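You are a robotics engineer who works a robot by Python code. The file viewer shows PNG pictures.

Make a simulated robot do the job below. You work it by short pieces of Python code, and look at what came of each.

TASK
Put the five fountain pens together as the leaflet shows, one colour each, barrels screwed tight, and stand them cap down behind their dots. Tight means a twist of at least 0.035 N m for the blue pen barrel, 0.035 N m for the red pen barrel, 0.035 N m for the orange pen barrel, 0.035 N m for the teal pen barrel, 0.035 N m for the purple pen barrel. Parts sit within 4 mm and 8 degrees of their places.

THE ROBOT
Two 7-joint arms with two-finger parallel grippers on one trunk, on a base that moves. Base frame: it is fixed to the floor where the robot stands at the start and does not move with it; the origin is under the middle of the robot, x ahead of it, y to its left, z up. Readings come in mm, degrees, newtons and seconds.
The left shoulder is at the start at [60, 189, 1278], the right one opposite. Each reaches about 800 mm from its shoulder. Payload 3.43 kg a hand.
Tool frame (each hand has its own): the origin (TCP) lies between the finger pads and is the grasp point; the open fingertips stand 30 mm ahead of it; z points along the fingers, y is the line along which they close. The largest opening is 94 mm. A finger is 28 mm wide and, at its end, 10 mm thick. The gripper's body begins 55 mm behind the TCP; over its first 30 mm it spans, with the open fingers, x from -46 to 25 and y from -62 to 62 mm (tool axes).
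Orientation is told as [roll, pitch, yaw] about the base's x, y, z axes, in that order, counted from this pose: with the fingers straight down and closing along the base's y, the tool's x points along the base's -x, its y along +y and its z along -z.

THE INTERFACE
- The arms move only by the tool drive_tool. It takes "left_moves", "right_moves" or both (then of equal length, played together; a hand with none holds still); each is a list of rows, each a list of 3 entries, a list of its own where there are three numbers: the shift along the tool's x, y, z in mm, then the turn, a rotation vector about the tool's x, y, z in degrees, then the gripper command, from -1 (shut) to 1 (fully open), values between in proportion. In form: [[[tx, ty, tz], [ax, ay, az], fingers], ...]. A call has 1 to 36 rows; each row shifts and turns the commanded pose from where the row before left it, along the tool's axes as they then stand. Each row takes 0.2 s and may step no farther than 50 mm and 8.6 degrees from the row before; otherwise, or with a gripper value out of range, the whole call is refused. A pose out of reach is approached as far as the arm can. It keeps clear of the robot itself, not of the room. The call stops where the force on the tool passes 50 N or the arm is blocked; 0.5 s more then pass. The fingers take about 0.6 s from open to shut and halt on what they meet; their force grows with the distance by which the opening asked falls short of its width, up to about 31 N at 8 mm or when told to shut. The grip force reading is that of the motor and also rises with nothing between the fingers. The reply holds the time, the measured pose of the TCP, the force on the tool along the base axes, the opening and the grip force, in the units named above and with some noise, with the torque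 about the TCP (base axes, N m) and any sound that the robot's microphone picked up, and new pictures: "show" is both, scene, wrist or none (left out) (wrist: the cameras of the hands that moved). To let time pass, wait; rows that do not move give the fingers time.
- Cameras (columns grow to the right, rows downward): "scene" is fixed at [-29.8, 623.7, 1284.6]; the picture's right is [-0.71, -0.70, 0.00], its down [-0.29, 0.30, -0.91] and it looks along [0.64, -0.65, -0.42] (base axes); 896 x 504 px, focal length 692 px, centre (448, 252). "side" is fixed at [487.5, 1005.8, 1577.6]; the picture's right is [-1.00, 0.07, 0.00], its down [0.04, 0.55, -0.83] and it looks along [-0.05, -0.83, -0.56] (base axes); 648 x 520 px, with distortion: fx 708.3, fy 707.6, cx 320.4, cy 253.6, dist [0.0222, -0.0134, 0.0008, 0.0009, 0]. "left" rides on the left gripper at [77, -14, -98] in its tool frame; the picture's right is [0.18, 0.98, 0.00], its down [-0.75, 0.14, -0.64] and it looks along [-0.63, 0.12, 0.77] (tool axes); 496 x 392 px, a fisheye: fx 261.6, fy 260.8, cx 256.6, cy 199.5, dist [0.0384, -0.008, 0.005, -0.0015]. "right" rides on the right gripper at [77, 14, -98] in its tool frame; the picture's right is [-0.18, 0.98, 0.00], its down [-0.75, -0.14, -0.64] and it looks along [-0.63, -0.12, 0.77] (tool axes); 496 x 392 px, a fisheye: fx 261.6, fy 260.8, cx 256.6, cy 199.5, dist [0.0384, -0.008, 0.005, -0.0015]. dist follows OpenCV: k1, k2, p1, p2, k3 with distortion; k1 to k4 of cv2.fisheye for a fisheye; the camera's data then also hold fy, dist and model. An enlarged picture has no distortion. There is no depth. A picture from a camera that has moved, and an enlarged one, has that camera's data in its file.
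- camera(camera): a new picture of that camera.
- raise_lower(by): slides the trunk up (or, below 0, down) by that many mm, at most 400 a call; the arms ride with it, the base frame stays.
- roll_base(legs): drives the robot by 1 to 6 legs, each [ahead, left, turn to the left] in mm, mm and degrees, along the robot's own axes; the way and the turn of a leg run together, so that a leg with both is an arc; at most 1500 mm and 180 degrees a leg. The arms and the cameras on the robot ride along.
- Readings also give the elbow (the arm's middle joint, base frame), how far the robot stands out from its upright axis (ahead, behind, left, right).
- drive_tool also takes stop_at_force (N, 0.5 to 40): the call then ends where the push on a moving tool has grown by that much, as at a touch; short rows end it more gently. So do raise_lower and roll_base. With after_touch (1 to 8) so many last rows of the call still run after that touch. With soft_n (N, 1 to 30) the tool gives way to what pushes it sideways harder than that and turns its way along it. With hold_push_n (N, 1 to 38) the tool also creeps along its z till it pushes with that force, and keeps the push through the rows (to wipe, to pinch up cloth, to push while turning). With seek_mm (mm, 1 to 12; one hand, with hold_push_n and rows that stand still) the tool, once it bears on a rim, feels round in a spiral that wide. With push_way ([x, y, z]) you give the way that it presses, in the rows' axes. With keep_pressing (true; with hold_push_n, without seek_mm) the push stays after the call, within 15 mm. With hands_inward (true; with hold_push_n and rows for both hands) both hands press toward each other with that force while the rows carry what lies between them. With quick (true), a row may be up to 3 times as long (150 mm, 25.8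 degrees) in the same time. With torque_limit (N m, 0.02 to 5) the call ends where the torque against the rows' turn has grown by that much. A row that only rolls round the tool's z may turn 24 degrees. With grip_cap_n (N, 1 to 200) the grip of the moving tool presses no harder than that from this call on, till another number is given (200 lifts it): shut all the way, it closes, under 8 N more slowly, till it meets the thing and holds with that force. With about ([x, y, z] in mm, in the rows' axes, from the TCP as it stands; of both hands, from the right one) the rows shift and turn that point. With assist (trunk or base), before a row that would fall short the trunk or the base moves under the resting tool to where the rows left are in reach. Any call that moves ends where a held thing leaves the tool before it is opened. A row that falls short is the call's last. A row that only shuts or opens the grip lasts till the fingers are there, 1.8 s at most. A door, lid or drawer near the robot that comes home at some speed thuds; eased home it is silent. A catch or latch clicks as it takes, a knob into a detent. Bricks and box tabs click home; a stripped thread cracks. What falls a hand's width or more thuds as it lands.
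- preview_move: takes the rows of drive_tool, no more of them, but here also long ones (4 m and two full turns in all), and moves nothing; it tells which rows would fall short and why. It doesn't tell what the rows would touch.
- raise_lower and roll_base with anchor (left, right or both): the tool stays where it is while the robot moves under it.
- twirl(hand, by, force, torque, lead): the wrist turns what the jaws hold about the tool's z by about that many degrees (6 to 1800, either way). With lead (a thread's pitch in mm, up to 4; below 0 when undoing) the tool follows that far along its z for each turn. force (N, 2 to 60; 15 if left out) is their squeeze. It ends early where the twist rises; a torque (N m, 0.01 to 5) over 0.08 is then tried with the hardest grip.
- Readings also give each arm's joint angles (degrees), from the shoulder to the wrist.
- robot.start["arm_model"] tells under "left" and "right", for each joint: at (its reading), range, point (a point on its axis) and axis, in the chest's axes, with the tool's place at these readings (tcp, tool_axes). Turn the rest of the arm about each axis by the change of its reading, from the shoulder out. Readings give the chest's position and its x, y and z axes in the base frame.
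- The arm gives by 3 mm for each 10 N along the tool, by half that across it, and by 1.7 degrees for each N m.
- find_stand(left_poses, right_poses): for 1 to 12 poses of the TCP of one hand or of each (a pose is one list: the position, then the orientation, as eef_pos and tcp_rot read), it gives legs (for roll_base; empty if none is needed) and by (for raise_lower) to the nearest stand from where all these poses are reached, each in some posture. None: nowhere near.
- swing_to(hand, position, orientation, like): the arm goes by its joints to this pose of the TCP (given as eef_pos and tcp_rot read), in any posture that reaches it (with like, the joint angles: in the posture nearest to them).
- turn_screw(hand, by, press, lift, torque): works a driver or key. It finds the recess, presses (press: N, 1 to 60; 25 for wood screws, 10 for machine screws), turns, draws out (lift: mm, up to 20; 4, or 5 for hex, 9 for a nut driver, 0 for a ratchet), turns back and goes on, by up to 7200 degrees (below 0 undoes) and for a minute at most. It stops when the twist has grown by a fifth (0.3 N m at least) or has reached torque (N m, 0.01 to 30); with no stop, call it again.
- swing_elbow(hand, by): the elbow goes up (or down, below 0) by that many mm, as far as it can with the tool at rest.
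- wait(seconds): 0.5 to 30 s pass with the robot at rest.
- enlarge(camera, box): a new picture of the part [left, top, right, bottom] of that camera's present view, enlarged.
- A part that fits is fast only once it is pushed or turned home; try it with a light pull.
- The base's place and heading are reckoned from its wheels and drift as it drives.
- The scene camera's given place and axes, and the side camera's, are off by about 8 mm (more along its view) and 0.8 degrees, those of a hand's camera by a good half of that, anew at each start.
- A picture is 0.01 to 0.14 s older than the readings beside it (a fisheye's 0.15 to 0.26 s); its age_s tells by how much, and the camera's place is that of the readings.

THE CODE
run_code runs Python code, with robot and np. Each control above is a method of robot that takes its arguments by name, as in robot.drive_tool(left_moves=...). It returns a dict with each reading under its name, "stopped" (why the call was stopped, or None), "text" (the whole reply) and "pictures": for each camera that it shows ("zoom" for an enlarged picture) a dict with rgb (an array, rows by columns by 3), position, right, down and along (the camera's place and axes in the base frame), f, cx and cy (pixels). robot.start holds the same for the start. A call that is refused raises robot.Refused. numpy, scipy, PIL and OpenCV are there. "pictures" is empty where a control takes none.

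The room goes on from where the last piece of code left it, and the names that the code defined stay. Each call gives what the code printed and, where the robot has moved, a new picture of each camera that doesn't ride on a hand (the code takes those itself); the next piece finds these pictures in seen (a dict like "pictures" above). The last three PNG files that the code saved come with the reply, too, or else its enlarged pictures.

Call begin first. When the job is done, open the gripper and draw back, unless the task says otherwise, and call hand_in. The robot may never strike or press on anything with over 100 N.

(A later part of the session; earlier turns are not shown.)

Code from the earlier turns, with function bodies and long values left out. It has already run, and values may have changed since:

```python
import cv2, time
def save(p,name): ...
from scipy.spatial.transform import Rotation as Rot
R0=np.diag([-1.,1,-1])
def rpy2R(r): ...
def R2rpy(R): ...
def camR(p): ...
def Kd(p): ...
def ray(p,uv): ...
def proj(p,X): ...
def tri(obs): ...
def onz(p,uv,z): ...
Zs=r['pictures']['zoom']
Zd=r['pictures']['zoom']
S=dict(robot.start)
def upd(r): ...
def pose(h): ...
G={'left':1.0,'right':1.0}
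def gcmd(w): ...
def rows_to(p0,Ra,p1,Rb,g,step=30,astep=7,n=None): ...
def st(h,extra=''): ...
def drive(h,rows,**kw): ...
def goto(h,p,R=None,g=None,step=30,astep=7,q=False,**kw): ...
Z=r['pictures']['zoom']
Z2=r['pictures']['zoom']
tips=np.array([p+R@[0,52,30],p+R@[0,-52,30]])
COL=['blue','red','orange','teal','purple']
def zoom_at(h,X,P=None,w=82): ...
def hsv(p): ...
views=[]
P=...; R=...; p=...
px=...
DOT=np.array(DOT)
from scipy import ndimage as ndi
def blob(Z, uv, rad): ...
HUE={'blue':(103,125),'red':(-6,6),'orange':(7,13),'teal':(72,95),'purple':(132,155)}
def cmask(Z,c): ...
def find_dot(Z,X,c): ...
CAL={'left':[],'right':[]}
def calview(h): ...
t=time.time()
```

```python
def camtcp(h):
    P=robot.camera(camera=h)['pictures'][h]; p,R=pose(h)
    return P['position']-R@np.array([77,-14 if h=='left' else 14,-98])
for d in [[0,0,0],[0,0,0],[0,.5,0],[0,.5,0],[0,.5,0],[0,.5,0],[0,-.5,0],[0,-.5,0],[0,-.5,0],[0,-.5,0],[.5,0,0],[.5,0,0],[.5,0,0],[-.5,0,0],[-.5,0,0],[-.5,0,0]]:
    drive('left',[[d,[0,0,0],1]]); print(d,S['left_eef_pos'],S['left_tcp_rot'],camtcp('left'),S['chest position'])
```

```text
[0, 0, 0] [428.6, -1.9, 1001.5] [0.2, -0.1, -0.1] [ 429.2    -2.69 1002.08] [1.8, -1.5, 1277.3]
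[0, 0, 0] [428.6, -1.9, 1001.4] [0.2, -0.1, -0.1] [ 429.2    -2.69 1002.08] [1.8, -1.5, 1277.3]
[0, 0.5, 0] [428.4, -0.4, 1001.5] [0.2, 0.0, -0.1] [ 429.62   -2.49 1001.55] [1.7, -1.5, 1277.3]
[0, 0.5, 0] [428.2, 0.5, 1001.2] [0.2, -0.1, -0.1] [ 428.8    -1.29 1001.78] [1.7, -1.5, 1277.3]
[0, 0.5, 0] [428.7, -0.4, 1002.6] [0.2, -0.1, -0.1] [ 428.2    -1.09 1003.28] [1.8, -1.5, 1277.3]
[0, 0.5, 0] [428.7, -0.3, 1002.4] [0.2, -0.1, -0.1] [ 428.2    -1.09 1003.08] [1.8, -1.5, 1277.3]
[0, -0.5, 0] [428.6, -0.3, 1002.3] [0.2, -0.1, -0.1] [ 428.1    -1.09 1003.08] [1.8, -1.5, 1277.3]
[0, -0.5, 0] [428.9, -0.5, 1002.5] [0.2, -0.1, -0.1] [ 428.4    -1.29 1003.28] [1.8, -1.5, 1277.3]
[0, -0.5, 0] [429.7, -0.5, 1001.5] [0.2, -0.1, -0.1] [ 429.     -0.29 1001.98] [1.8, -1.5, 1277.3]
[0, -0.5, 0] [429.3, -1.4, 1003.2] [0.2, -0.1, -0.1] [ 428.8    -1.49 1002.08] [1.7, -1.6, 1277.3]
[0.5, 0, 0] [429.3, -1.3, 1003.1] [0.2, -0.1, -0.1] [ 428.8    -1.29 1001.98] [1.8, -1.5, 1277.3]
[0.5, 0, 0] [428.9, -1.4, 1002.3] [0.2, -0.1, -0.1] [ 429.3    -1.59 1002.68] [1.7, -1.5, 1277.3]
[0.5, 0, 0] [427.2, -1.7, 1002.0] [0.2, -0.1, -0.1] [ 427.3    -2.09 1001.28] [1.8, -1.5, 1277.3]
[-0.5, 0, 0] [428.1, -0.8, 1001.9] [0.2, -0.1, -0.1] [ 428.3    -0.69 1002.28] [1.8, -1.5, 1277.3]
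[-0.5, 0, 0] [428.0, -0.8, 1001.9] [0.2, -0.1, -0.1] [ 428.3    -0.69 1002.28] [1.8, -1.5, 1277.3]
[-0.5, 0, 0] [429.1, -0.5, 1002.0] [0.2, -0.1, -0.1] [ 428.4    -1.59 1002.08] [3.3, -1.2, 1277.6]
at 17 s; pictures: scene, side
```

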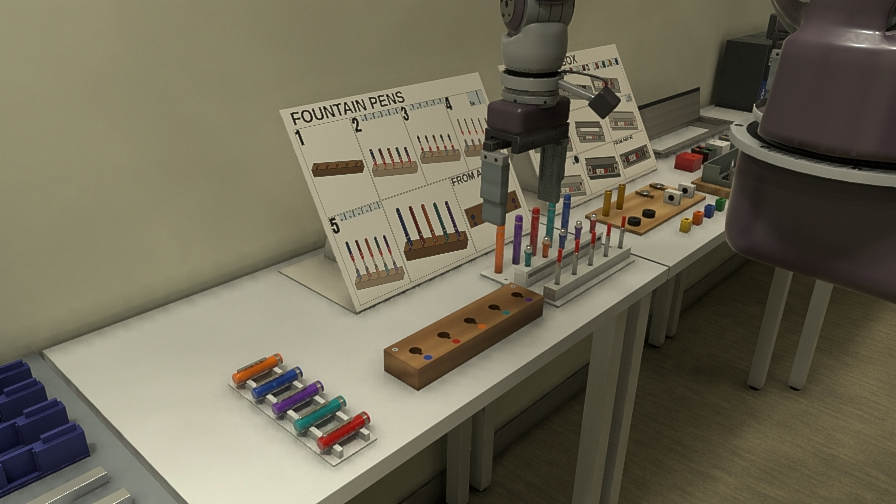

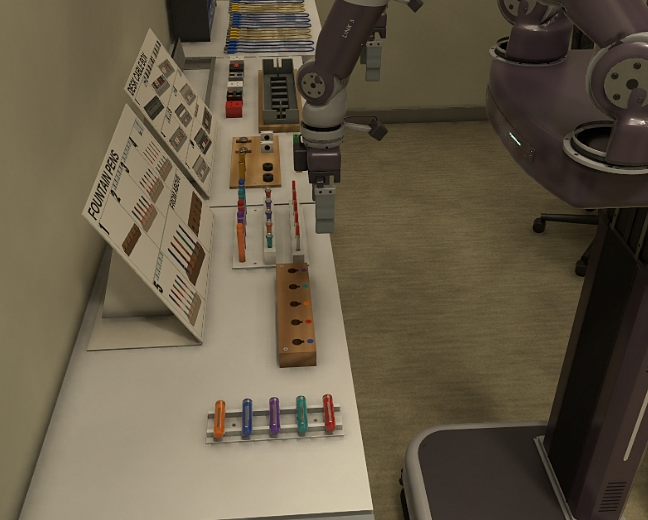

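```python
P=robot.camera(camera='left')['pictures']['left']
u,v=proj(P,DOT[2])[0]; box=[int(u-41),int(v-41),int(u-41)+82,int(v-41)+82]
def meas():
    Z=robot.enlarge(camera='left',box=box)['pictures']['zoom']; uv=find_dot(Z,DOT[2],'orange'); 
    Zf=dict(Z); Zf['position']=P['position']; Zf['right'],Zf['down'],Zf['along']=P['right'],P['down'],P['along']
    return -(onz(Zf,uv,812)-DOT[2])[:2]
m0=meas(); c=np.zeros(3)
for d in [[0,0,0],[0,.5,0],[0,.5,0],[0,.5,0],[0,.5,0],[0,-.5,0],[0,-.5,0],[0,-.5,0],[0,-.5,0],[.5,0,0],[.5,0,0],[.5,0,0],[-.5,0,0],[-.5,0,0],[-.5,0,0],[0,30,0],[0,-30,0],[0,-30,0],[0,30,0],[30,0,0],[-30,0,0]]:
    drive('left',[[d,[0,0,0],1]]); c+=R0@d; upd(robot.wait(seconds=0.5))
    print(c[:2],meas()-m0 if np.abs(c).max()<5 else '',S['left_eef_pos'],S['left_joint angles'],S['chest position'])
save(P,'a.png')
```

```text
[0. 0.] [-0.05 -0.46] [429.1, -0.7, 1002.1] [-27.2, 41.2, 22.7, 89.9, -0.5, 26.1, 27.6] [3.3, -1.3, 1277.6]
[0.  0.5] [-0.06 -0.45] [429.1, -0.7, 1002.1] [-27.2, 41.2, 22.7, 89.9, -0.5, 26.1, 27.6] [3.3, -1.3, 1277.6]
[0. 1.] [-0.05 -0.45] [429.1, -0.7, 1002.1] [-27.2, 41.2, 22.7, 89.9, -0.5, 26.1, 27.6] [3.3, -1.3, 1277.6]
[0.  1.5] [-0.12  0.59] [429.0, -0.6, 1002.5] [-27.1, 41.3, 22.8, 89.9, -0.5, 26.0, 27.4] [3.2, -1.3, 1277.6]
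[0. 2.] [-0.37  1.02] [428.7, -0.1, 1002.6] [-27.0, 41.2, 22.8, 90.0, -0.5, 25.9, 27.4] [3.3, -1.3, 1277.6]
[0.  1.5] [-0.4  1. ] [428.7, -0.1, 1002.6] [-27.0, 41.2, 22.8, 90.0, -0.5, 25.9, 27.4] [3.3, -1.3, 1277.6]
[0. 1.] [-0.69  0.01] [428.9, 0.9, 1002.5] [-27.2, 41.1, 22.8, 90.0, -0.5, 25.9, 27.5] [3.3, -1.3, 1277.6]
[0.  0.5] [-0.41 -0.22] [429.1, 0.6, 1002.6] [-27.2, 41.2, 22.8, 90.0, -0.5, 26.0, 27.5] [3.3, -1.3, 1277.6]
[0. 0.] [-0.25 -0.92] [429.0, -0.3, 1002.9] [-27.3, 41.2, 22.7, 89.9, -0.5, 26.1, 27.6] [3.3, -1.3, 1277.6]
[-0.5  0. ] [-0.56 -0.51] [428.7, -1.4, 1002.3] [-27.2, 41.1, 22.8, 90.0, -0.5, 26.0, 27.6] [3.3, -1.3, 1277.6]
[-1.  0.] [-0.59 -0.53] [428.6, -1.4, 1002.3] [-27.2, 41.1, 22.8, 90.0, -0.5, 26.0, 27.6] [3.3, -1.3, 1277.6]
[-1.5  0. ] [-2.02 -0.92] [427.9, -1.6, 1001.5] [-27.4, 41.1, 22.9, 90.1, -0.5, 25.8, 27.7] [3.3, -1.3, 1277.6]
[-1.  0.] [-1.67 -1.19] [428.2, -1.9, 1001.7] [-27.4, 41.1, 22.9, 90.1, -0.5, 25.9, 27.7] [3.3, -1.3, 1277.6]
[-0.5  0. ] [-1.31 -1.44] [428.7, -1.7, 1001.8] [-27.4, 41.2, 22.8, 90.0, -0.5, 26.0, 27.7] [3.3, -1.3, 1277.6]
[0. 0.] [-0.27 -0.97] [429.1, -1.2, 1002.3] [-27.3, 41.2, 22.7, 89.8, -0.5, 26.1, 27.6] [3.2, -1.3, 1277.6]
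[ 0. 30.]  [428.8, 28.9, 1001.9] [-23.4, 39.2, 24.2, 92.6, -0.1, 23.8, 23.3] [3.3, -1.4, 1277.6]
[0. 0.] [-1.13 -1.05] [428.6, 1.1, 1003.1] [-27.2, 40.9, 23.1, 90.0, -0.1, 25.8, 27.1] [3.3, -1.5, 1277.6]
[  0. -30.]  [427.2, -31.0, 1002.0] [-30.8, 43.1, 21.7, 86.8, -0.1, 28.2, 30.8] [1.7, -1.5, 1277.5]
[0. 0.] [-0.5  -1.49] [428.1, -0.4, 1003.3] [-27.2, 40.8, 23.2, 89.8, -0.1, 26.0, 27.2] [2.0, -1.0, 1278.1]
[-30.   0.]  [399.7, -0.8, 1003.5] [-29.2, 37.3, 25.8, 94.9, -0.1, 22.0, 29.2] [1.6, -1.3, 1278.1]
[0. 0.] [ 0.85 -1.42] [430.4, -0.8, 1001.6] [-27.1, 41.2, 23.3, 89.2, -0.1, 26.2, 27.1] [2.2, -1.3, 1278.1]
at 38 s; pictures: scene, side, a.png
```

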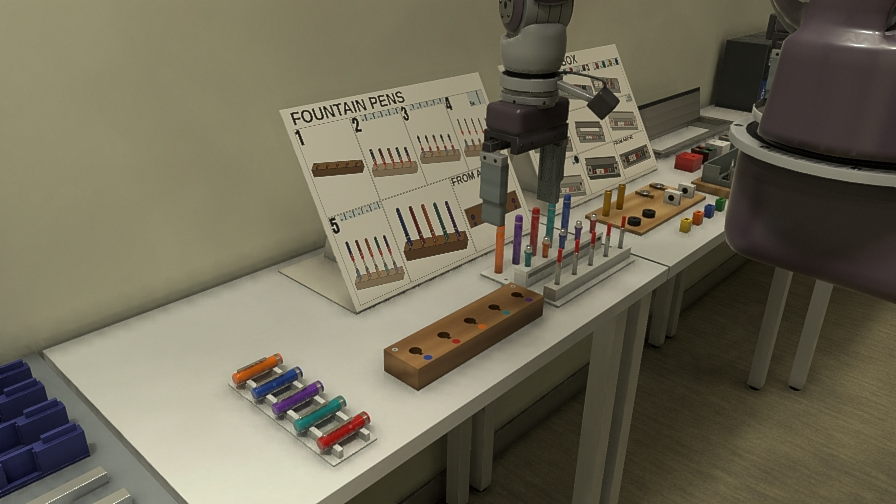

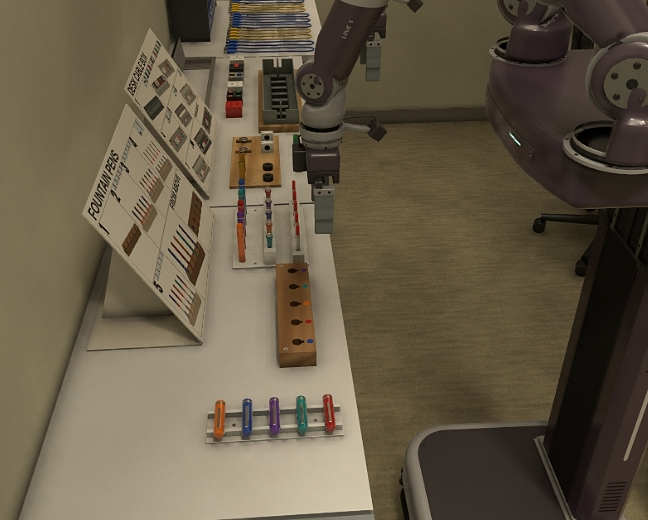

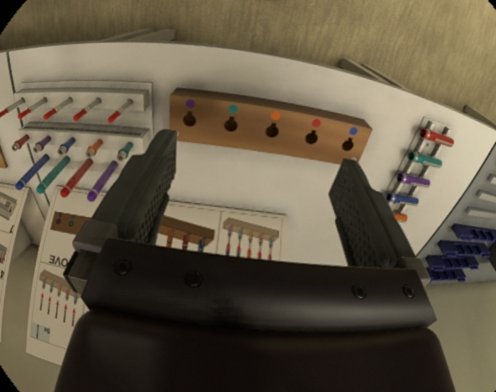

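```python
C={'left':[np.array([428.8,-0.7,1002.3]),rpy2R([0.2,-0.1,-0.1])],'right':list(pose('right'))}
def sync(h): C[h]=list(pose(h))
def apply_rows(h,rows):
    p,R=C[h]
    for t,a,g in rows:
        p=p+R@np.array(t); R=R@Rot.from_rotvec(np.radians(a)).as_matrix()
    C[h]=[p,R]; G[h]=rows[-1][2]
def drive(h,rows,**kw):
    r=upd(robot.drive_tool(**{h+'_moves':rows},**kw)); apply_rows(h,rows)
    p,R=pose(h)
    if r['stopped'] or 'hold_push_n' in kw or 'soft_n' in kw: sync(h)
    elif np.linalg.norm(p-C[h][0])>5: print('!! off command by',p-C[h][0]); print([l for l in r['text'].split('\n') if ':' not in l or 'short' in l])
    return r
def goto(h,p,R=None,g=None,step=30,astep=7,q=False,n=None,**kw):
    p0,Ra=C[h]
    if R is None: R=Ra
    R=np.array(R,float)
    if R.shape==(3,): R=rpy2R(R)
    if g is not None: G[h]=g
    rows=rows_to(p0,Ra,np.array(p,float),R,G[h],step,astep,n)
    while rows:
        r=drive(h,rows[:36],**kw); rows=rows[36:]
        if r['stopped']: break
    if not q: st(h,'err %s'%(pose(h)[0]-C[h][0]))
    return r
def preview(h,p,R):
    p0,Ra=C[h]; R=np.array(R,float)
    if R.shape==(3,): R=rpy2R(R)
    rows=rows_to(p0,Ra,np.array(p,float),R,G[h],n=8)
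    return robot.preview_move(**{h+'_moves':rows})['text']
ims=[]
for pp,rr in [([480,30,900],[0,0,0]),([490,100,890],[0,0,0]),([480,60,920],[0,0,45]),([470,90,930],[0,0,90]),([470,40,930],[0,0,0]),([470,10,940],[0,0,-45]),([470,0,950],[0,0,-85]),([450,40,930],[0,0,0])]:
    goto('left',pp,rr); ims.append(calview('left')['rgb'])
save(np.vstack([np.hstack(ims[:4]),np.hstack(ims[4:])]),'a.png')
```

```text
left p [482.2  29.4 900.2] r [-0.2  0.   0.5] F [-0.3 -0.4 -0.2] T [0.03 0.   0.01] gap 94.1 gf 0.1 stop None err [ 2.2 -0.6  0.2]
seen [0, 1, 2, 3, 4] [ 77.53 -14.46 -96.75]
left p [491.2  99.4 892.4] r [-0.4  0.   0.4] F [-0.8 -0.6  0.2] T [ 0.01  0.01 -0.01] gap 94.1 gf 0.0 stop None err [ 1.2 -0.6  2.4]
seen [0, 1, 2, 3, 4] [ 77.39 -13.6  -96.75]
left p [480.3  58.9 919.3] r [-0.4  0.  45.2] F [-0.1 -0.4 -0.4] T [-0.03 -0.01  0.  ] gap 94.1 gf 0.1 stop None err [ 0.3 -1.1 -0.7]
seen [0, 2] [ 76.85 -14.66 -97.59]
left p [470.9  88.6 929. ] r [ 0.1  0.3 90.5] F [ 0.1 -0.6  0.8] T [ 0.07 -0.04  0.02] gap 94.1 gf 0.1 stop None err [ 0.9 -1.4 -1. ]
seen [] [ 77.22 -14.03 -99.17]
left p [470.3  37.8 929.1] r [-0.1  0.1  0.1] F [-0.4  0.2  0.6] T [ 0.    0.02 -0.04] gap 94.1 gf 0.1 stop None err [ 0.3 -2.2 -0.9]
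seen [0, 1, 2, 3, 4] [ 77.18 -13.86 -98.4 ]
left p [471.8   9.1 939.6] r [ -0.2  -0.1 -45.1] F [-0.5  0.1 -0.9] T [0.   0.   0.02] gap 94.1 gf 0.1 stop None err [ 1.8 -0.9 -0.4]
seen [0, 1, 2, 3, 4] [ 77.31 -15.7  -97.68]
left p [471.7  -0.  950.3] r [ -0.3  -0.2 -85.1] F [ 0.4  0.  -0.4] T [0.02 0.03 0.03] gap 94.1 gf 0.0 stop None err [1.7 0.  0.3]
seen [2, 3, 4] [ 76.85 -14.45 -96.86]
left p [450.6  39.5 930.4] r [-0.1  0.1  0.2] F [-0.6  0.7  0.4] T [ 0.   -0.02  0.03] gap 94.1 gf 0.0 stop None err [ 0.6 -0.5  0.4]
seen [0, 1, 2, 3, 4] [ 76.2  -14.74 -97.14]
at 58 s; pictures: scene, side, a.png
```

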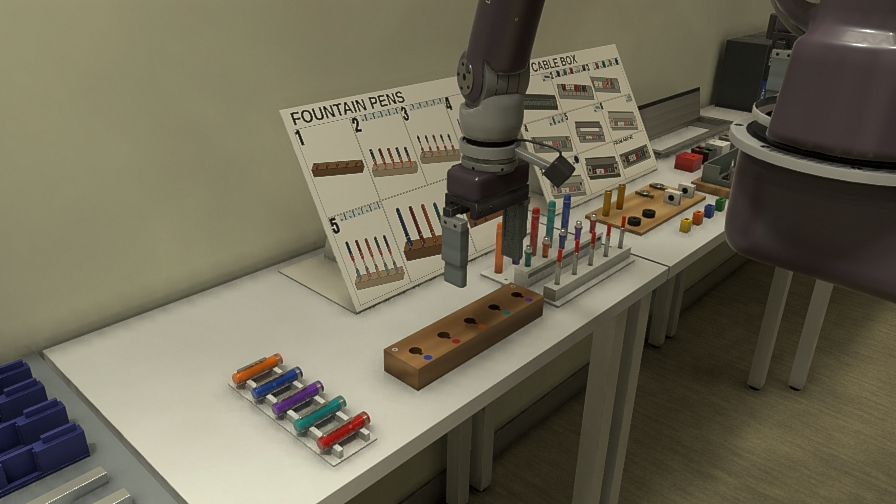

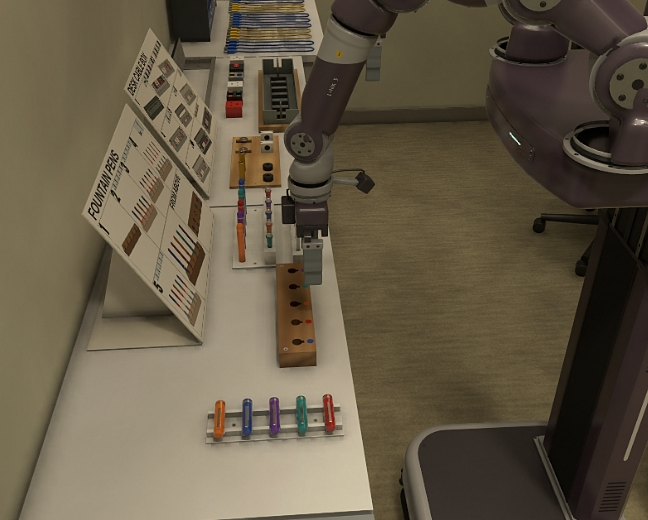

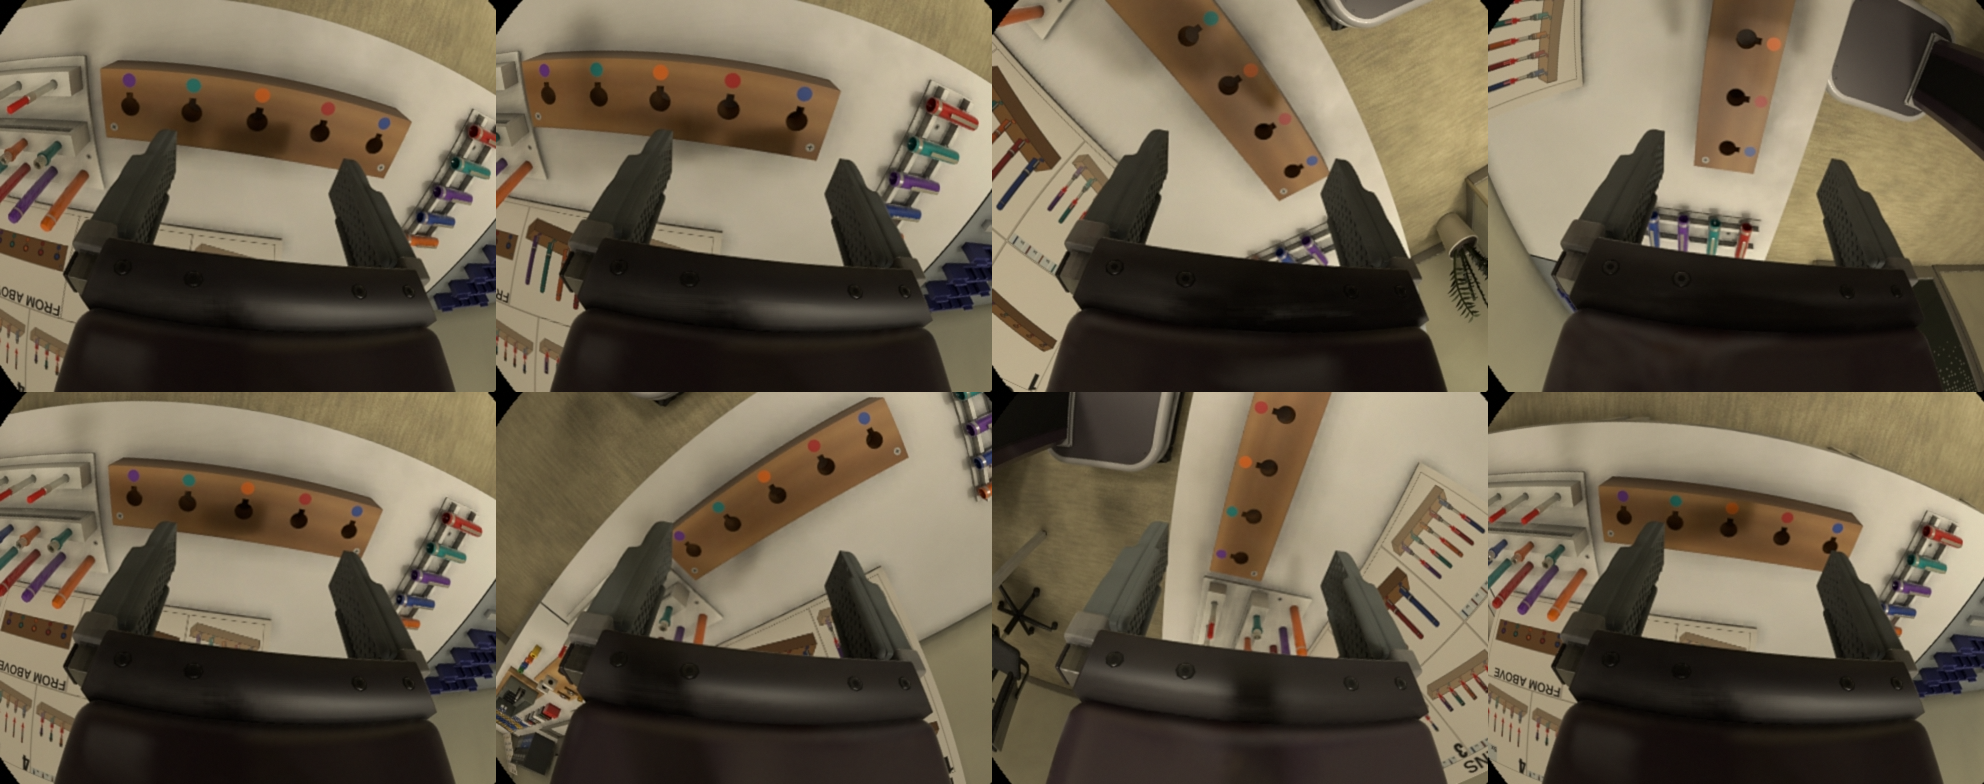

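```python
def find_dot(Z,X,c):
    # colour-agnostic: region grown from the chroma at the predicted spot
    im=cv2.GaussianBlur(Z['rgb'],(0,0),1.2); lab=cv2.cvtColor(im.astype(np.float32)/255,cv2.COLOR_RGB2Lab)
    uv=proj(Z,X)[0]; rp=5*Z['f']/np.dot(X-Z['position'],Z['along'])
    best=None
    for du,dv in [(0,0),(.7,0),(-.7,0),(0,.7),(0,-.7),(1.2,0),(-1.2,0),(0,1.2),(0,-1.2)]:
        u,v=int(uv[0]+du*rp),int(uv[1]+dv*rp)
        if not(3<u<492 and 3<v<492): continue
        ref=lab[v,u,1:]; d=np.linalg.norm(lab[...,1:]-ref,axis=2)
        l,n=ndi.label(d<7); mm=ndi.binary_fill_holes(l==l[v,u]); A=mm.sum()
        if A<0.15*np.pi*rp*rp or A>3*np.pi*rp*rp: continue
        if mm[0].any() or mm[-1].any() or mm[:,0].any() or mm[:,-1].any(): continue
        if np.hypot(*ref)<12 or lab[v,u,0]<12: continue
        vv,uu=ndi.center_of_mass(mm)
        cs,_=cv2.findContours(mm.astype(np.uint8),cv2.RETR_EXTERNAL,cv2.CHAIN_APPROX_NONE)
        el=cv2.fitEllipse(max(cs,key=len))
        if np.hypot(el[0][0]-uu,el[0][1]-vv)>1.0 or abs(np.pi/4*(el[1][0]+1)*(el[1][1]+1)/A-1)>0.04: continue
        return (uu,vv)
    return None
ims=[]
for pp,rr in [([450,40,900],[0,-25,0]),([450,60,890],[0,-45,0]),([440,20,930],[0,-45,0]),([480,60,930],[0,20,0]),([470,80,930],[30,0,0]),([470,60,930],[0,0,45]),([470,90,930],[0,0,90]),([470,110,930],[40,0,0])]:
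    R=rpy2R(rr)
    if rr==[40,0,0]: R=Rot.from_euler('x',40,degrees=True).as_matrix()@rpy2R([0,0,-90]); goto('left',[470,90,950],[0,0,0]); goto('left',[470,90,950],[0,0,-80])
    goto('left',pp,R); ims.append(calview('left')['rgb'])
save(np.vstack([np.hstack(ims[:4]),np.hstack(ims[4:])]),'a.png')
```

```text
left p [450.5  37.9 900.5] r [ -0.4 -25.    0.4] F [-0.2  0.   0.5] T [0.02 0.01 0.01] gap 94.1 gf 0.0 stop None err [ 0.5 -2.1  0.5]
seen [0, 1, 2, 3, 4] [ 77.5  -13.9  -97.28]
left p [451.8  57.3 890.5] r [ -0.4 -45.    0.6] F [-0.4  0.1 -0.6] T [ 0.02 -0.01  0.02] gap 94.1 gf 0.2 stop None err [ 1.8 -2.7  0.5]
seen [0, 1, 2, 3, 4] [ 77.14 -15.12 -96.84]
left p [441.2  18.3 929.5] r [ -0.3 -44.9   0.6] F [-0.9 -0.9 -0.1] T [ 0.02  0.04 -0.01] gap 94.1 gf 0.1 stop None err [ 1.2 -1.7 -0.5]
seen [0, 1, 2] [ 78.28 -15.81 -98.26]
!! off command by [-18.4 -19.9   0.1]
["left hand out of reach, approached as far as the arm can: row 6 (row 6: the arm can't take that pose from this posture; short by 5.0 mm and 5.0 degrees)"]
left p [461.6  40.1 930.1] r [ -0.3 -11.3   0.4] F [-0.1 -0.8 -0.4] T [ 0.02 -0.01 -0.02] gap 94.1 gf 0.1 stop None err [-18.4 -19.9   0.1]
seen [0, 1, 2, 3, 4] [ 78.18 -15.14 -97.91]
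!! off command by [-17.7 -20.3  -4.8]
[]
left p [452.3  59.7 925.2] r [ 29.8 -31.2   0.5] F [-0.1  0.  -0.8] T [ 0.   -0.03  0.  ] gap 94.1 gf 0.0 stop None err [-17.7 -20.3  -4.8]
seen [0, 1, 2, 3] [ 76.66 -15.44 -99.53]
!! off command by [-16.3 -22.1  -4.4]
[]
left p [453.7  37.9 925.6] r [-22.7 -21.3  49.5] F [-0.7  0.   1. ] T [-0.03 -0.02 -0.06] gap 94.1 gf 0.1 stop None err [-16.3 -22.1  -4.4]
seen [1, 2] [ 77.77 -14.01 -98.21]
!! off command by [-16.7 -51.6  -4.5]
['left hand out of reach, approached as far as the arm can: row 1 (row 1: joint 3, 7 at its end (1 is at the shoulder); short by 6.0 mm and 7.0 degrees)']
left p [453.3  38.4 925.5] r [-22.7 -21.3  49.5] F [ 0.1 -0.1 -0.3] T [-0.03  0.    0.03] gap 94.1 gf 0.1 stop None err [-16.7 -51.6  -4.5]
seen [1, 2] [ 77.77 -14.01 -98.21]
!! off command by [-26.  -52.4  -7.8]
[]
left p [444.   37.6 942.2] r [ 22.8 -21.1 -49.2] F [ 0.1  0.5 -0.2] T [-0.02  0.01  0.02] gap 94.1 gf 0.1 stop None err [-26.  -52.4  -7.8]
!! off command by [-24.7 -51.5  -7.7]
[]
left p [445.3  38.5 942.3] r [  26.1   17.3 -120.8] F [ 0.3 -0.3  0.3] T [ 0.   -0.03  0.04] gap 94.1 gf 0.0 stop None err [-24.7 -51.5  -7.7]
!! off command by [ -6.1 -60.2   2.6]
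['left hand out of reach, approached as far as the arm can: row 6 (row 6: joint 6 at its end (1 is at the shoulder); short by 5.0 mm and 6.0 degrees)']
left p [463.9  49.8 932.6] r [  36.1   50.5 -108.3] F [ 0.1 -0.2  0.2] T [ 0.    0.01 -0.02] gap 94.1 gf 0.1 stop None err [ -6.1 -60.2   2.6]
seen [2] [ 77.77 -14.17 -98.99]
at 80 s; pictures: scene, side, a.png
```

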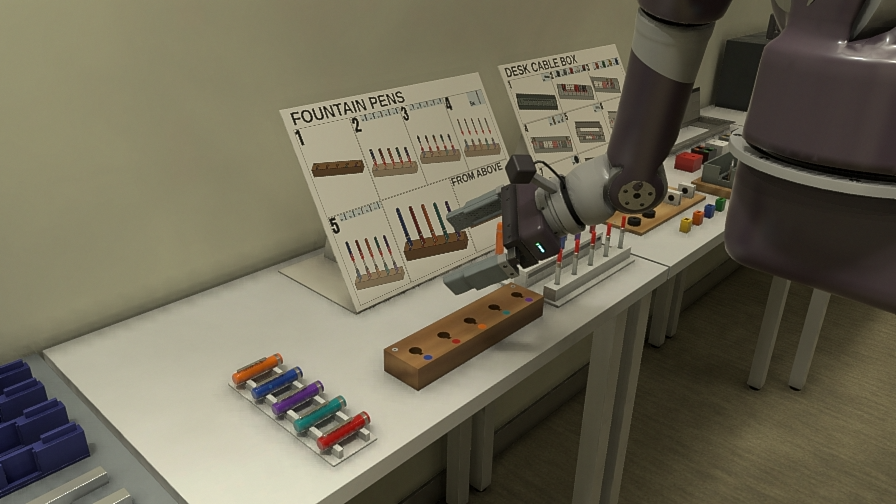

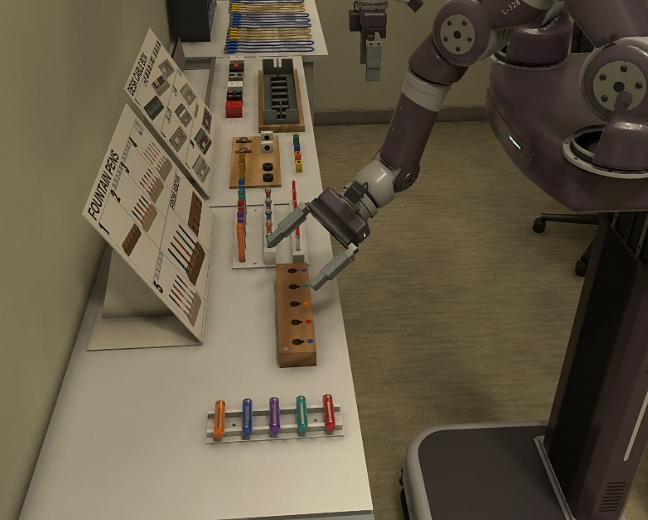

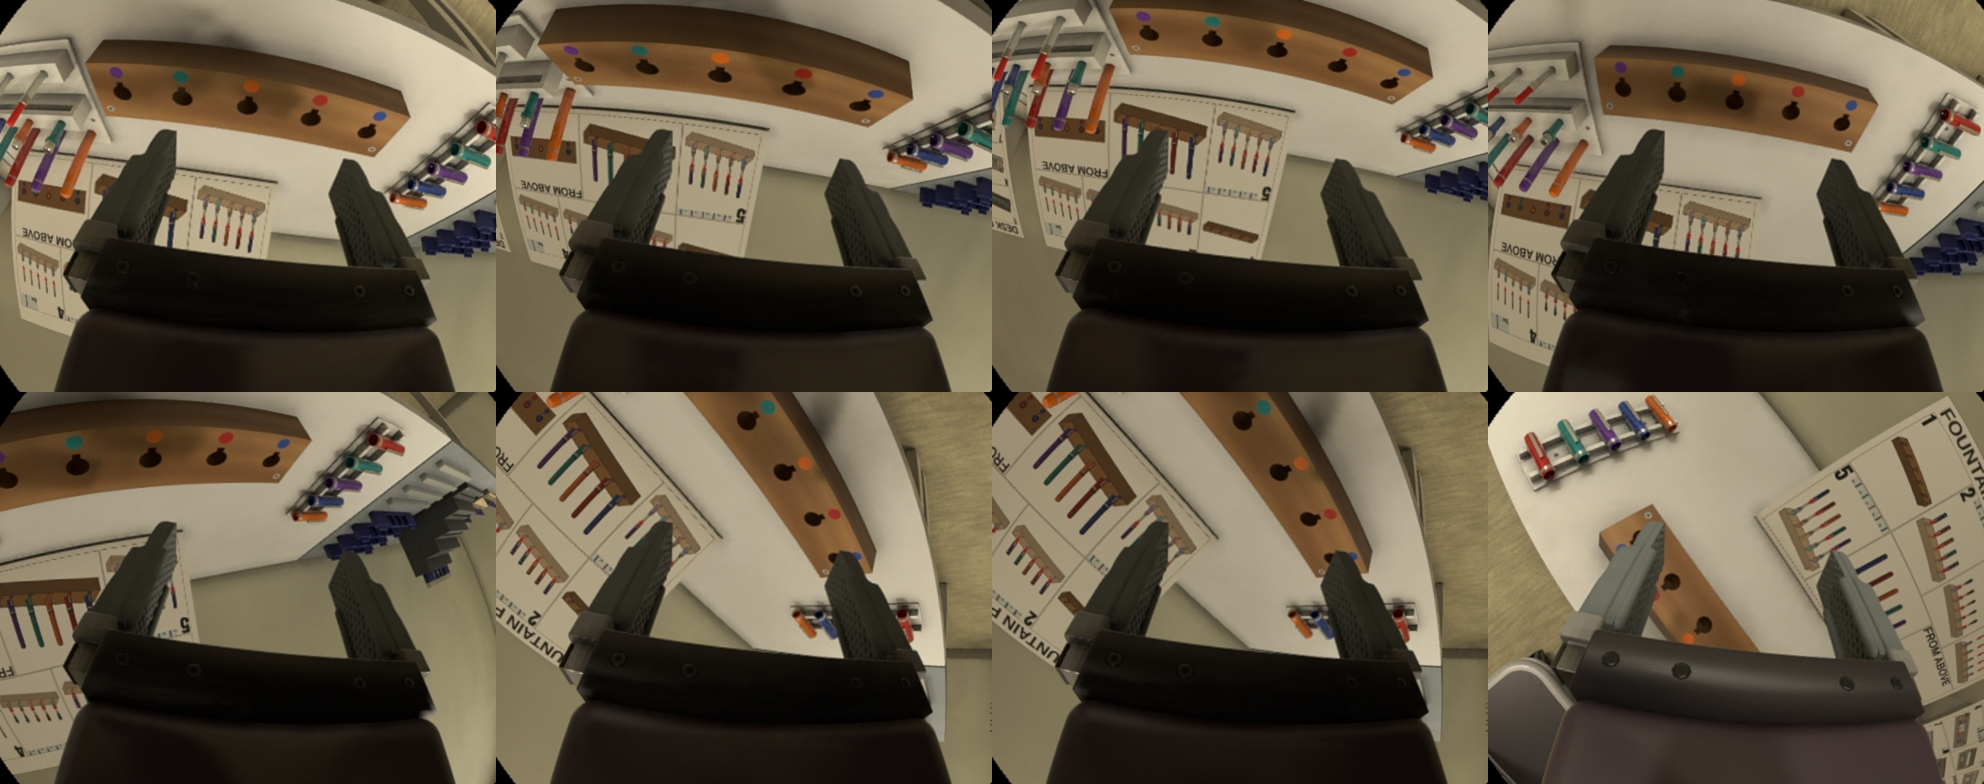

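```python
class Short(Exception): pass
def drive(h,rows,**kw):
    r=upd(robot.drive_tool(**{h+'_moves':rows},**kw)); apply_rows(h,rows)
    p,R=pose(h)
    ang=np.degrees(Rot.from_matrix(R.T@C[h][1]).magnitude())
    if 'out of reach' in r['text'] or 'short by' in r['text']:
        sync(h); raise Short([l for l in r['text'].split('\n') if 'short' in l or 'reach' in l])
    if r['stopped'] or 'hold_push_n' in kw or 'soft_n' in kw: sync(h)
    elif np.linalg.norm(p-C[h][0])>7 or ang>2.5:
        d=p-C[h][0]; sync(h); raise Short('off command %s %.1f'%(d,ang))
    return r
sync('left')
p,R=C['left']
print(preview('left',p+[0,0,50],R))
print(preview('left',[450,60,980],[0,0,0]))
print(S['left_joint angles'])
from scipy.optimize import least_squares
T0={'left':np.array([77,-14,-98.]),'right':np.array([77,14,-98.])}
RC0={}
for h in ['left','right']:
    RC0[h]=rpy2R(robot.start[h+'_tcp_rot']).T@camR(robot.start['pictures'][h])
RC0['left']=Rot.from_matrix([c['R'].T@c['cR'] for c in CAL['left']]).mean().as_matrix()
def vpose(c,h):
    R=Rot.from_matrix([c['R'],c['cR']@RC0[h].T]).mean().as_matrix()
    p=0.5*(c['p']+c['cp']-R@T0[h]); return p,R
def fit(h,mode='avg'):
    V=[c for c in CAL[h] if len(c['obs'])>=2]; n=len(V)
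    def res(x,split=False):
        t=x[:3];Rc=RC0[h]@Rot.from_rotvec(x[3:6]).as_matrix(); o=x[6:9]; d=x[9:12]; fs=x[12]
        out=[];pr=[]
        for k,c in enumerate(V):
            p,R=vpose(c,h); e=x[13+6*k:19+6*k]
            p=p+e[:3]; R=Rot.from_rotvec(e[3:]).as_matrix()@R
            for i,uv in c['obs']:
                X=(o+i*d-(p+R@t))@(R@Rc); out+=list((X[:2]/X[2]*fs-uv)/0.0006)
            pr+=list(e[:3]/0.5)+list(e[3:]/np.radians(0.08))
        if split: return np.array(out),np.array(pr)
        return np.r_[out,pr,(fs-1)/0.005]
    x0=np.r_[T0[h],0,0,0,DOT[0],(DOT[4]-DOT[0])/4,1,np.zeros(6*n)]
    s=least_squares(res,x0,x_scale='jac',loss='soft_l1',f_scale=2); x=s.x
    cov=np.linalg.inv(s.jac.T@s.jac); sd=np.sqrt(np.diag(cov))
    a,b=res(x,True)
    print('t',x[:3],sd[:3],'rot',np.degrees(x[3:6]),np.degrees(sd[3:6]),'\no',x[6:9],sd[6:9],'d',x[9:12],'fs',round(x[12],4),'rms',a.std(),b.std())
    print(np.c_[x[13:].reshape(-1,6)[:,:3],np.degrees(x[13:].reshape(-1,6)[:,3:])])
    return x
xl=fit('left')
```

```text
every row is in reach
every row is in reach
[-41.6, 38.3, 80.5, 44.8, -99.8, 54.8, 7.2]
t [ 77.88 -17.06 -96.9 ] [0.59 0.48 0.69] rot [-0.02  0.33  0.3 ] [0.12 0.1  0.12] 
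o [457.72 127.51 812.57] [0.32 0.52 0.62] d [  0.65 -49.84  -0.08] fs 0.9973 rms 0.28981983547482093 0.5587234386955857
[[-0.3   0.   -0.11 -0.01  0.03  0.07]
 [-0.11  0.36 -0.18  0.02  0.   -0.02]
 [-0.02 -0.3  -0.41 -0.01 -0.01  0.03]
 [-0.15 -0.6   0.28  0.    0.01 -0.09]
 [-0.18  0.37  0.07  0.02  0.01 -0.06]
 [-0.06  0.31 -0.07  0.03  0.   -0.04]
 [ 0.21 -0.85  0.05 -0.03 -0.01  0.01]
 [-0.   -0.44  0.41 -0.04 -0.    0.07]
 [-0.01  0.47 -0.41 -0.01  0.    0.04]
 [-0.53  0.68  0.62  0.    0.01 -0.  ]
 [-0.38  0.18  0.23  0.05  0.02 -0.01]
 [ 0.31 -0.2   0.04 -0.01 -0.02  0.04]
 [ 0.37 -0.16 -0.86  0.   -0.02 -0.01]
 [ 0.43  0.04  0.13 -0.   -0.02  0.  ]
 [ 0.43  0.03  0.08 -0.   -0.02 -0.  ]]
at 80 s; pictures: scene, side
```

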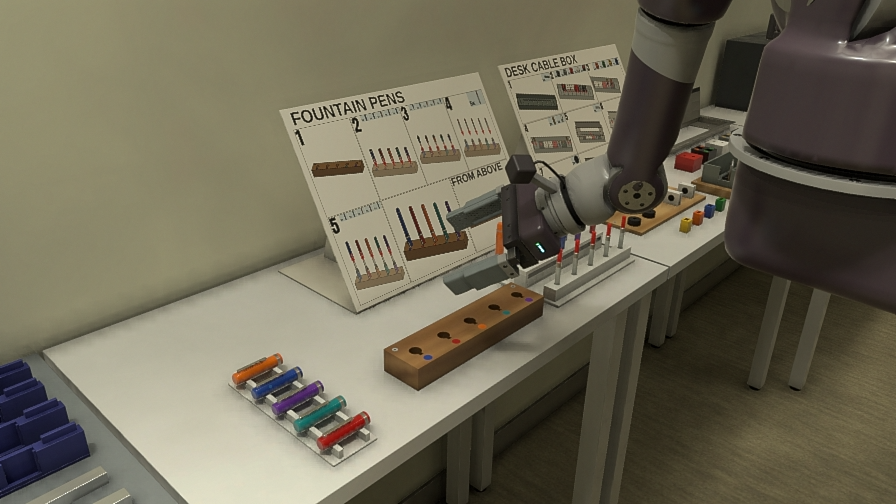

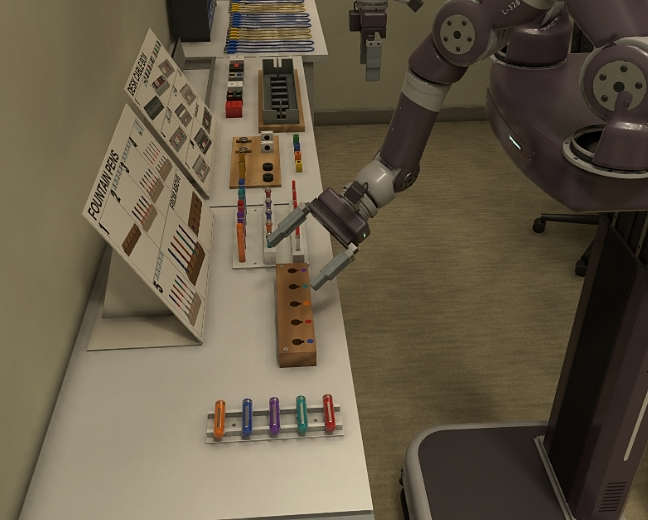

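```python
HE={'left':(xl[:3].copy(),RC0['left']@Rot.from_rotvec(xl[3:6]).as_matrix(),xl[12])}
DOT=np.array([xl[6:9]+i*xl[9:12] for i in range(5)])
def fix(h,Z):
    # replace the given camera pose by the calibrated one
    p,R=pose(h); c=dict(p=p,R=R,cp=np.array(Z['position']),cR=camR(Z)); p,R=vpose(c,h)
    t,Rc,fs=HE[h]; Q=dict(Z); M=R@Rc
    Q.update(position=p+R@t,right=M[:,0],down=M[:,1],along=M[:,2],f=Z['f']*fs,tp=p,tR=R)
    if 'fy' in Q: Q['fy']=Z['fy']*fs
    return Q
def cam(h): return fix(h,robot.camera(camera=h)['pictures'][h])
def zoom(h,X,w=82,P=None):
    if P is None: P=cam(h)
    return fix(h,zoom_at(h,X,P,w))
_goto=goto
def goto(h,p,R=None,g=None,check=True,**kw):
    if R is None: R=C[h][1]
    R=np.array(R,float)
    if R.shape==(3,): R=rpy2R(R)
    if check and (np.linalg.norm(np.array(p)-C[h][0])>25 or Rot.from_matrix(R.T@C[h][1]).magnitude()>0.08):
        rows=rows_to(C[h][0],C[h][1],np.array(p,float),R,G[h],kw.get('step',30),kw.get('astep',7))
        if len(rows)>36: rows=rows_to(C[h][0],C[h][1],np.array(p,float),R,G[h],n=20)
        t=robot.preview_move(**{h+'_moves':rows})['text']
        if 'every row is in reach' not in t: raise Short('preview: '+t)
    return _goto(h,p,R,g,**kw)
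p,R=C['left']
goto('left',p+[0,0,50],R)
goto('left',[450,60,980],[0,0,0]); print(S['left_joint angles'])
goto('left',[510,270,900],[0,0,0]); print(S['left_joint angles'])
upd(robot.wait(seconds=.5))
P=cam('left'); save(P,'a.png')
Z1=zoom('left',[510,280,795],w=200); save(Z1,'b.png')
```

```text
left p [462.2  50.2 984.3] r [  36.1   50.3 -108.4] F [-0.1 -0.1 -0.3] T [-0.01  0.01  0.02] gap 94.1 gf 0.0 stop None err [-1.7  0.3  1.4]
left p [449.1  60.1 982.3] r [ 0.3 -0.3  0.4] F [ 1.1 -0.9  0.2] T [-0.01  0.01 -0.03] gap 94.1 gf 0.0 stop None err [-0.9  0.1  2.3]
[-18.3, 21.2, 68.1, 53.6, -0.5, 36.8, 19.0]
left p [509.7 269.6 901.9] r [ 0.3 -0.2  0.1] F [ 0.6 -0.3  0.2] T [-0.01  0.   -0.02] gap 94.1 gf 0.1 stop None err [-0.3 -0.4  1.9]
[10.2, 49.1, 56.1, 38.0, -0.2, 36.5, -9.9]
at 88 s; pictures: scene, side, a.png, b.png
```

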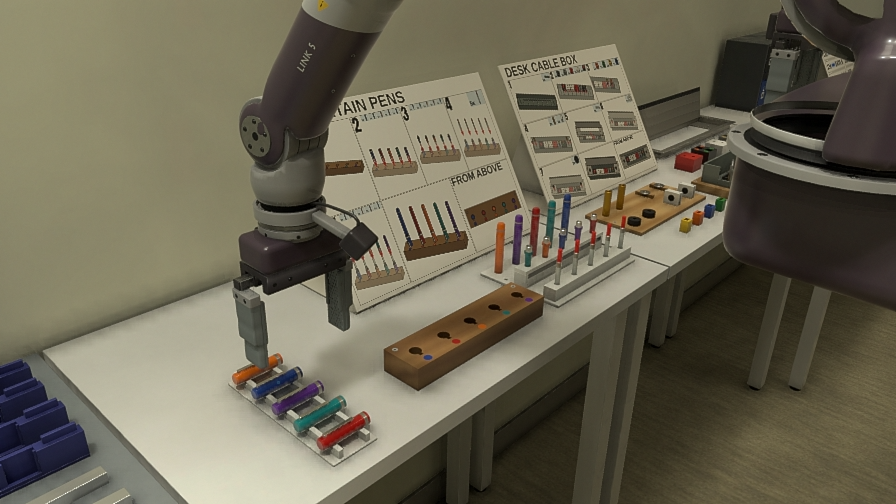

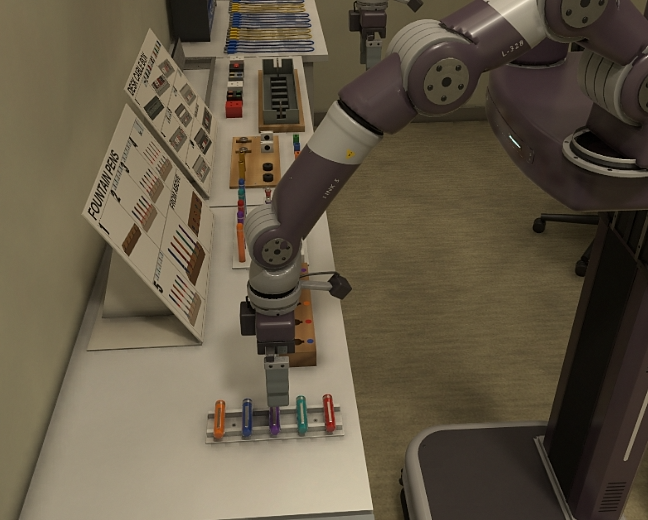

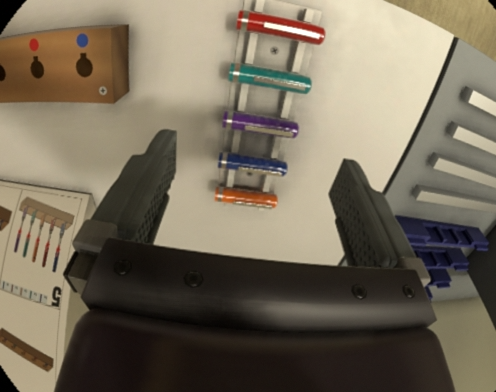

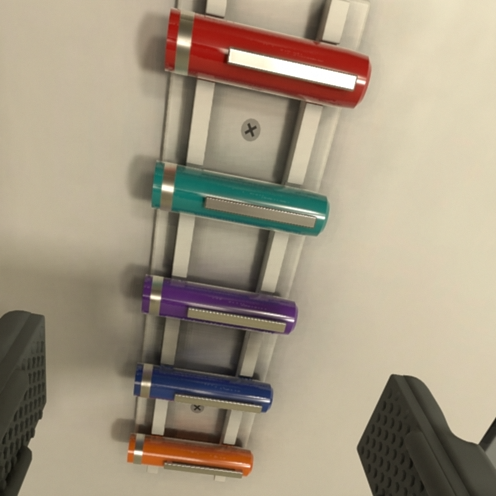

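```python
def ortho(Z,o,ex,ey,ra,rb,res=0.2,grid=10,lab=True):
    # picture resampled on plane o+a*ex+b*ey ; a to the right, b upward
    a=np.arange(ra[0],ra[1],res); b=np.arange(rb[1],rb[0],-res); A,B=np.meshgrid(a,b)
    X=np.array(o,float)+A[...,None]*np.array(ex,float)+B[...,None]*np.array(ey,float)
    uv=proj(Z,X.reshape(-1,3)).reshape(*A.shape,2).astype(np.float32)
    im=cv2.remap(Z['rgb'],uv[...,0],uv[...,1],cv2.INTER_CUBIC)
    if grid:
        ov=im.copy()
        for g in np.arange(np.ceil(ra[0]/grid)*grid,ra[1],grid):
            x=int(round((g-ra[0])/res)); cv2.line(ov,(x,0),(x,im.shape[0]),(255,255,0),1)
        for g in np.arange(np.ceil(rb[0]/grid)*grid,rb[1],grid):
            y=int(round((rb[1]-g)/res)); cv2.line(ov,(0,y),(im.shape[1],y),(255,255,0),1)
        im=cv2.addWeighted(im,.72,ov,.28,0)
        for g in np.arange(np.ceil(ra[0]/grid)*grid,ra[1],grid): cv2.putText(im,'%g'%g,(int((g-ra[0])/res)+2,12),0,.38,(0,255,255),1)
        for g in np.arange(np.ceil(rb[0]/grid)*grid,rb[1],grid): cv2.putText(im,'%g'%g,(2,int((rb[1]-g)/res)-2),0,.38,(0,255,255),1)
    return im
def top(Z,z,rx,ry,**k): return ortho(Z,[0,0,z],[1,0,0],[0,1,0],rx,ry,**k)
goto('left',[585,275,860],[0,0,0]); upd(robot.wait(seconds=.5))
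Z2=zoom('left',[540,280,795],w=200)
goto('left',[520,275,860],[0,0,0]); upd(robot.wait(seconds=.5))
Z3=zoom('left',[480,280,795],w=200)
save(np.hstack([Z2['rgb'],Z3['rgb']]),'a.png')
save(np.vstack([top(z,797,(410,630),(235,330)) for z in (Z1,Z2,Z3)]),'b.png')
```

```text
left p [587.1 275.1 861.8] r [ 0.4 -0.2  0.1] F [0.  0.1 0.4] T [ 0.02 -0.02 -0.02] gap 94.1 gf 0.0 stop None err [2.1 0.1 1.8]
left p [520.5 275.8 861.4] r [ 0.4 -0.2  0.1] F [0.6 0.3 0.1] T [ 0.05 -0.04 -0.01] gap 94.1 gf 0.0 stop None err [0.5 0.8 1.4]
at 91 s; pictures: scene, side, a.png, b.png
```

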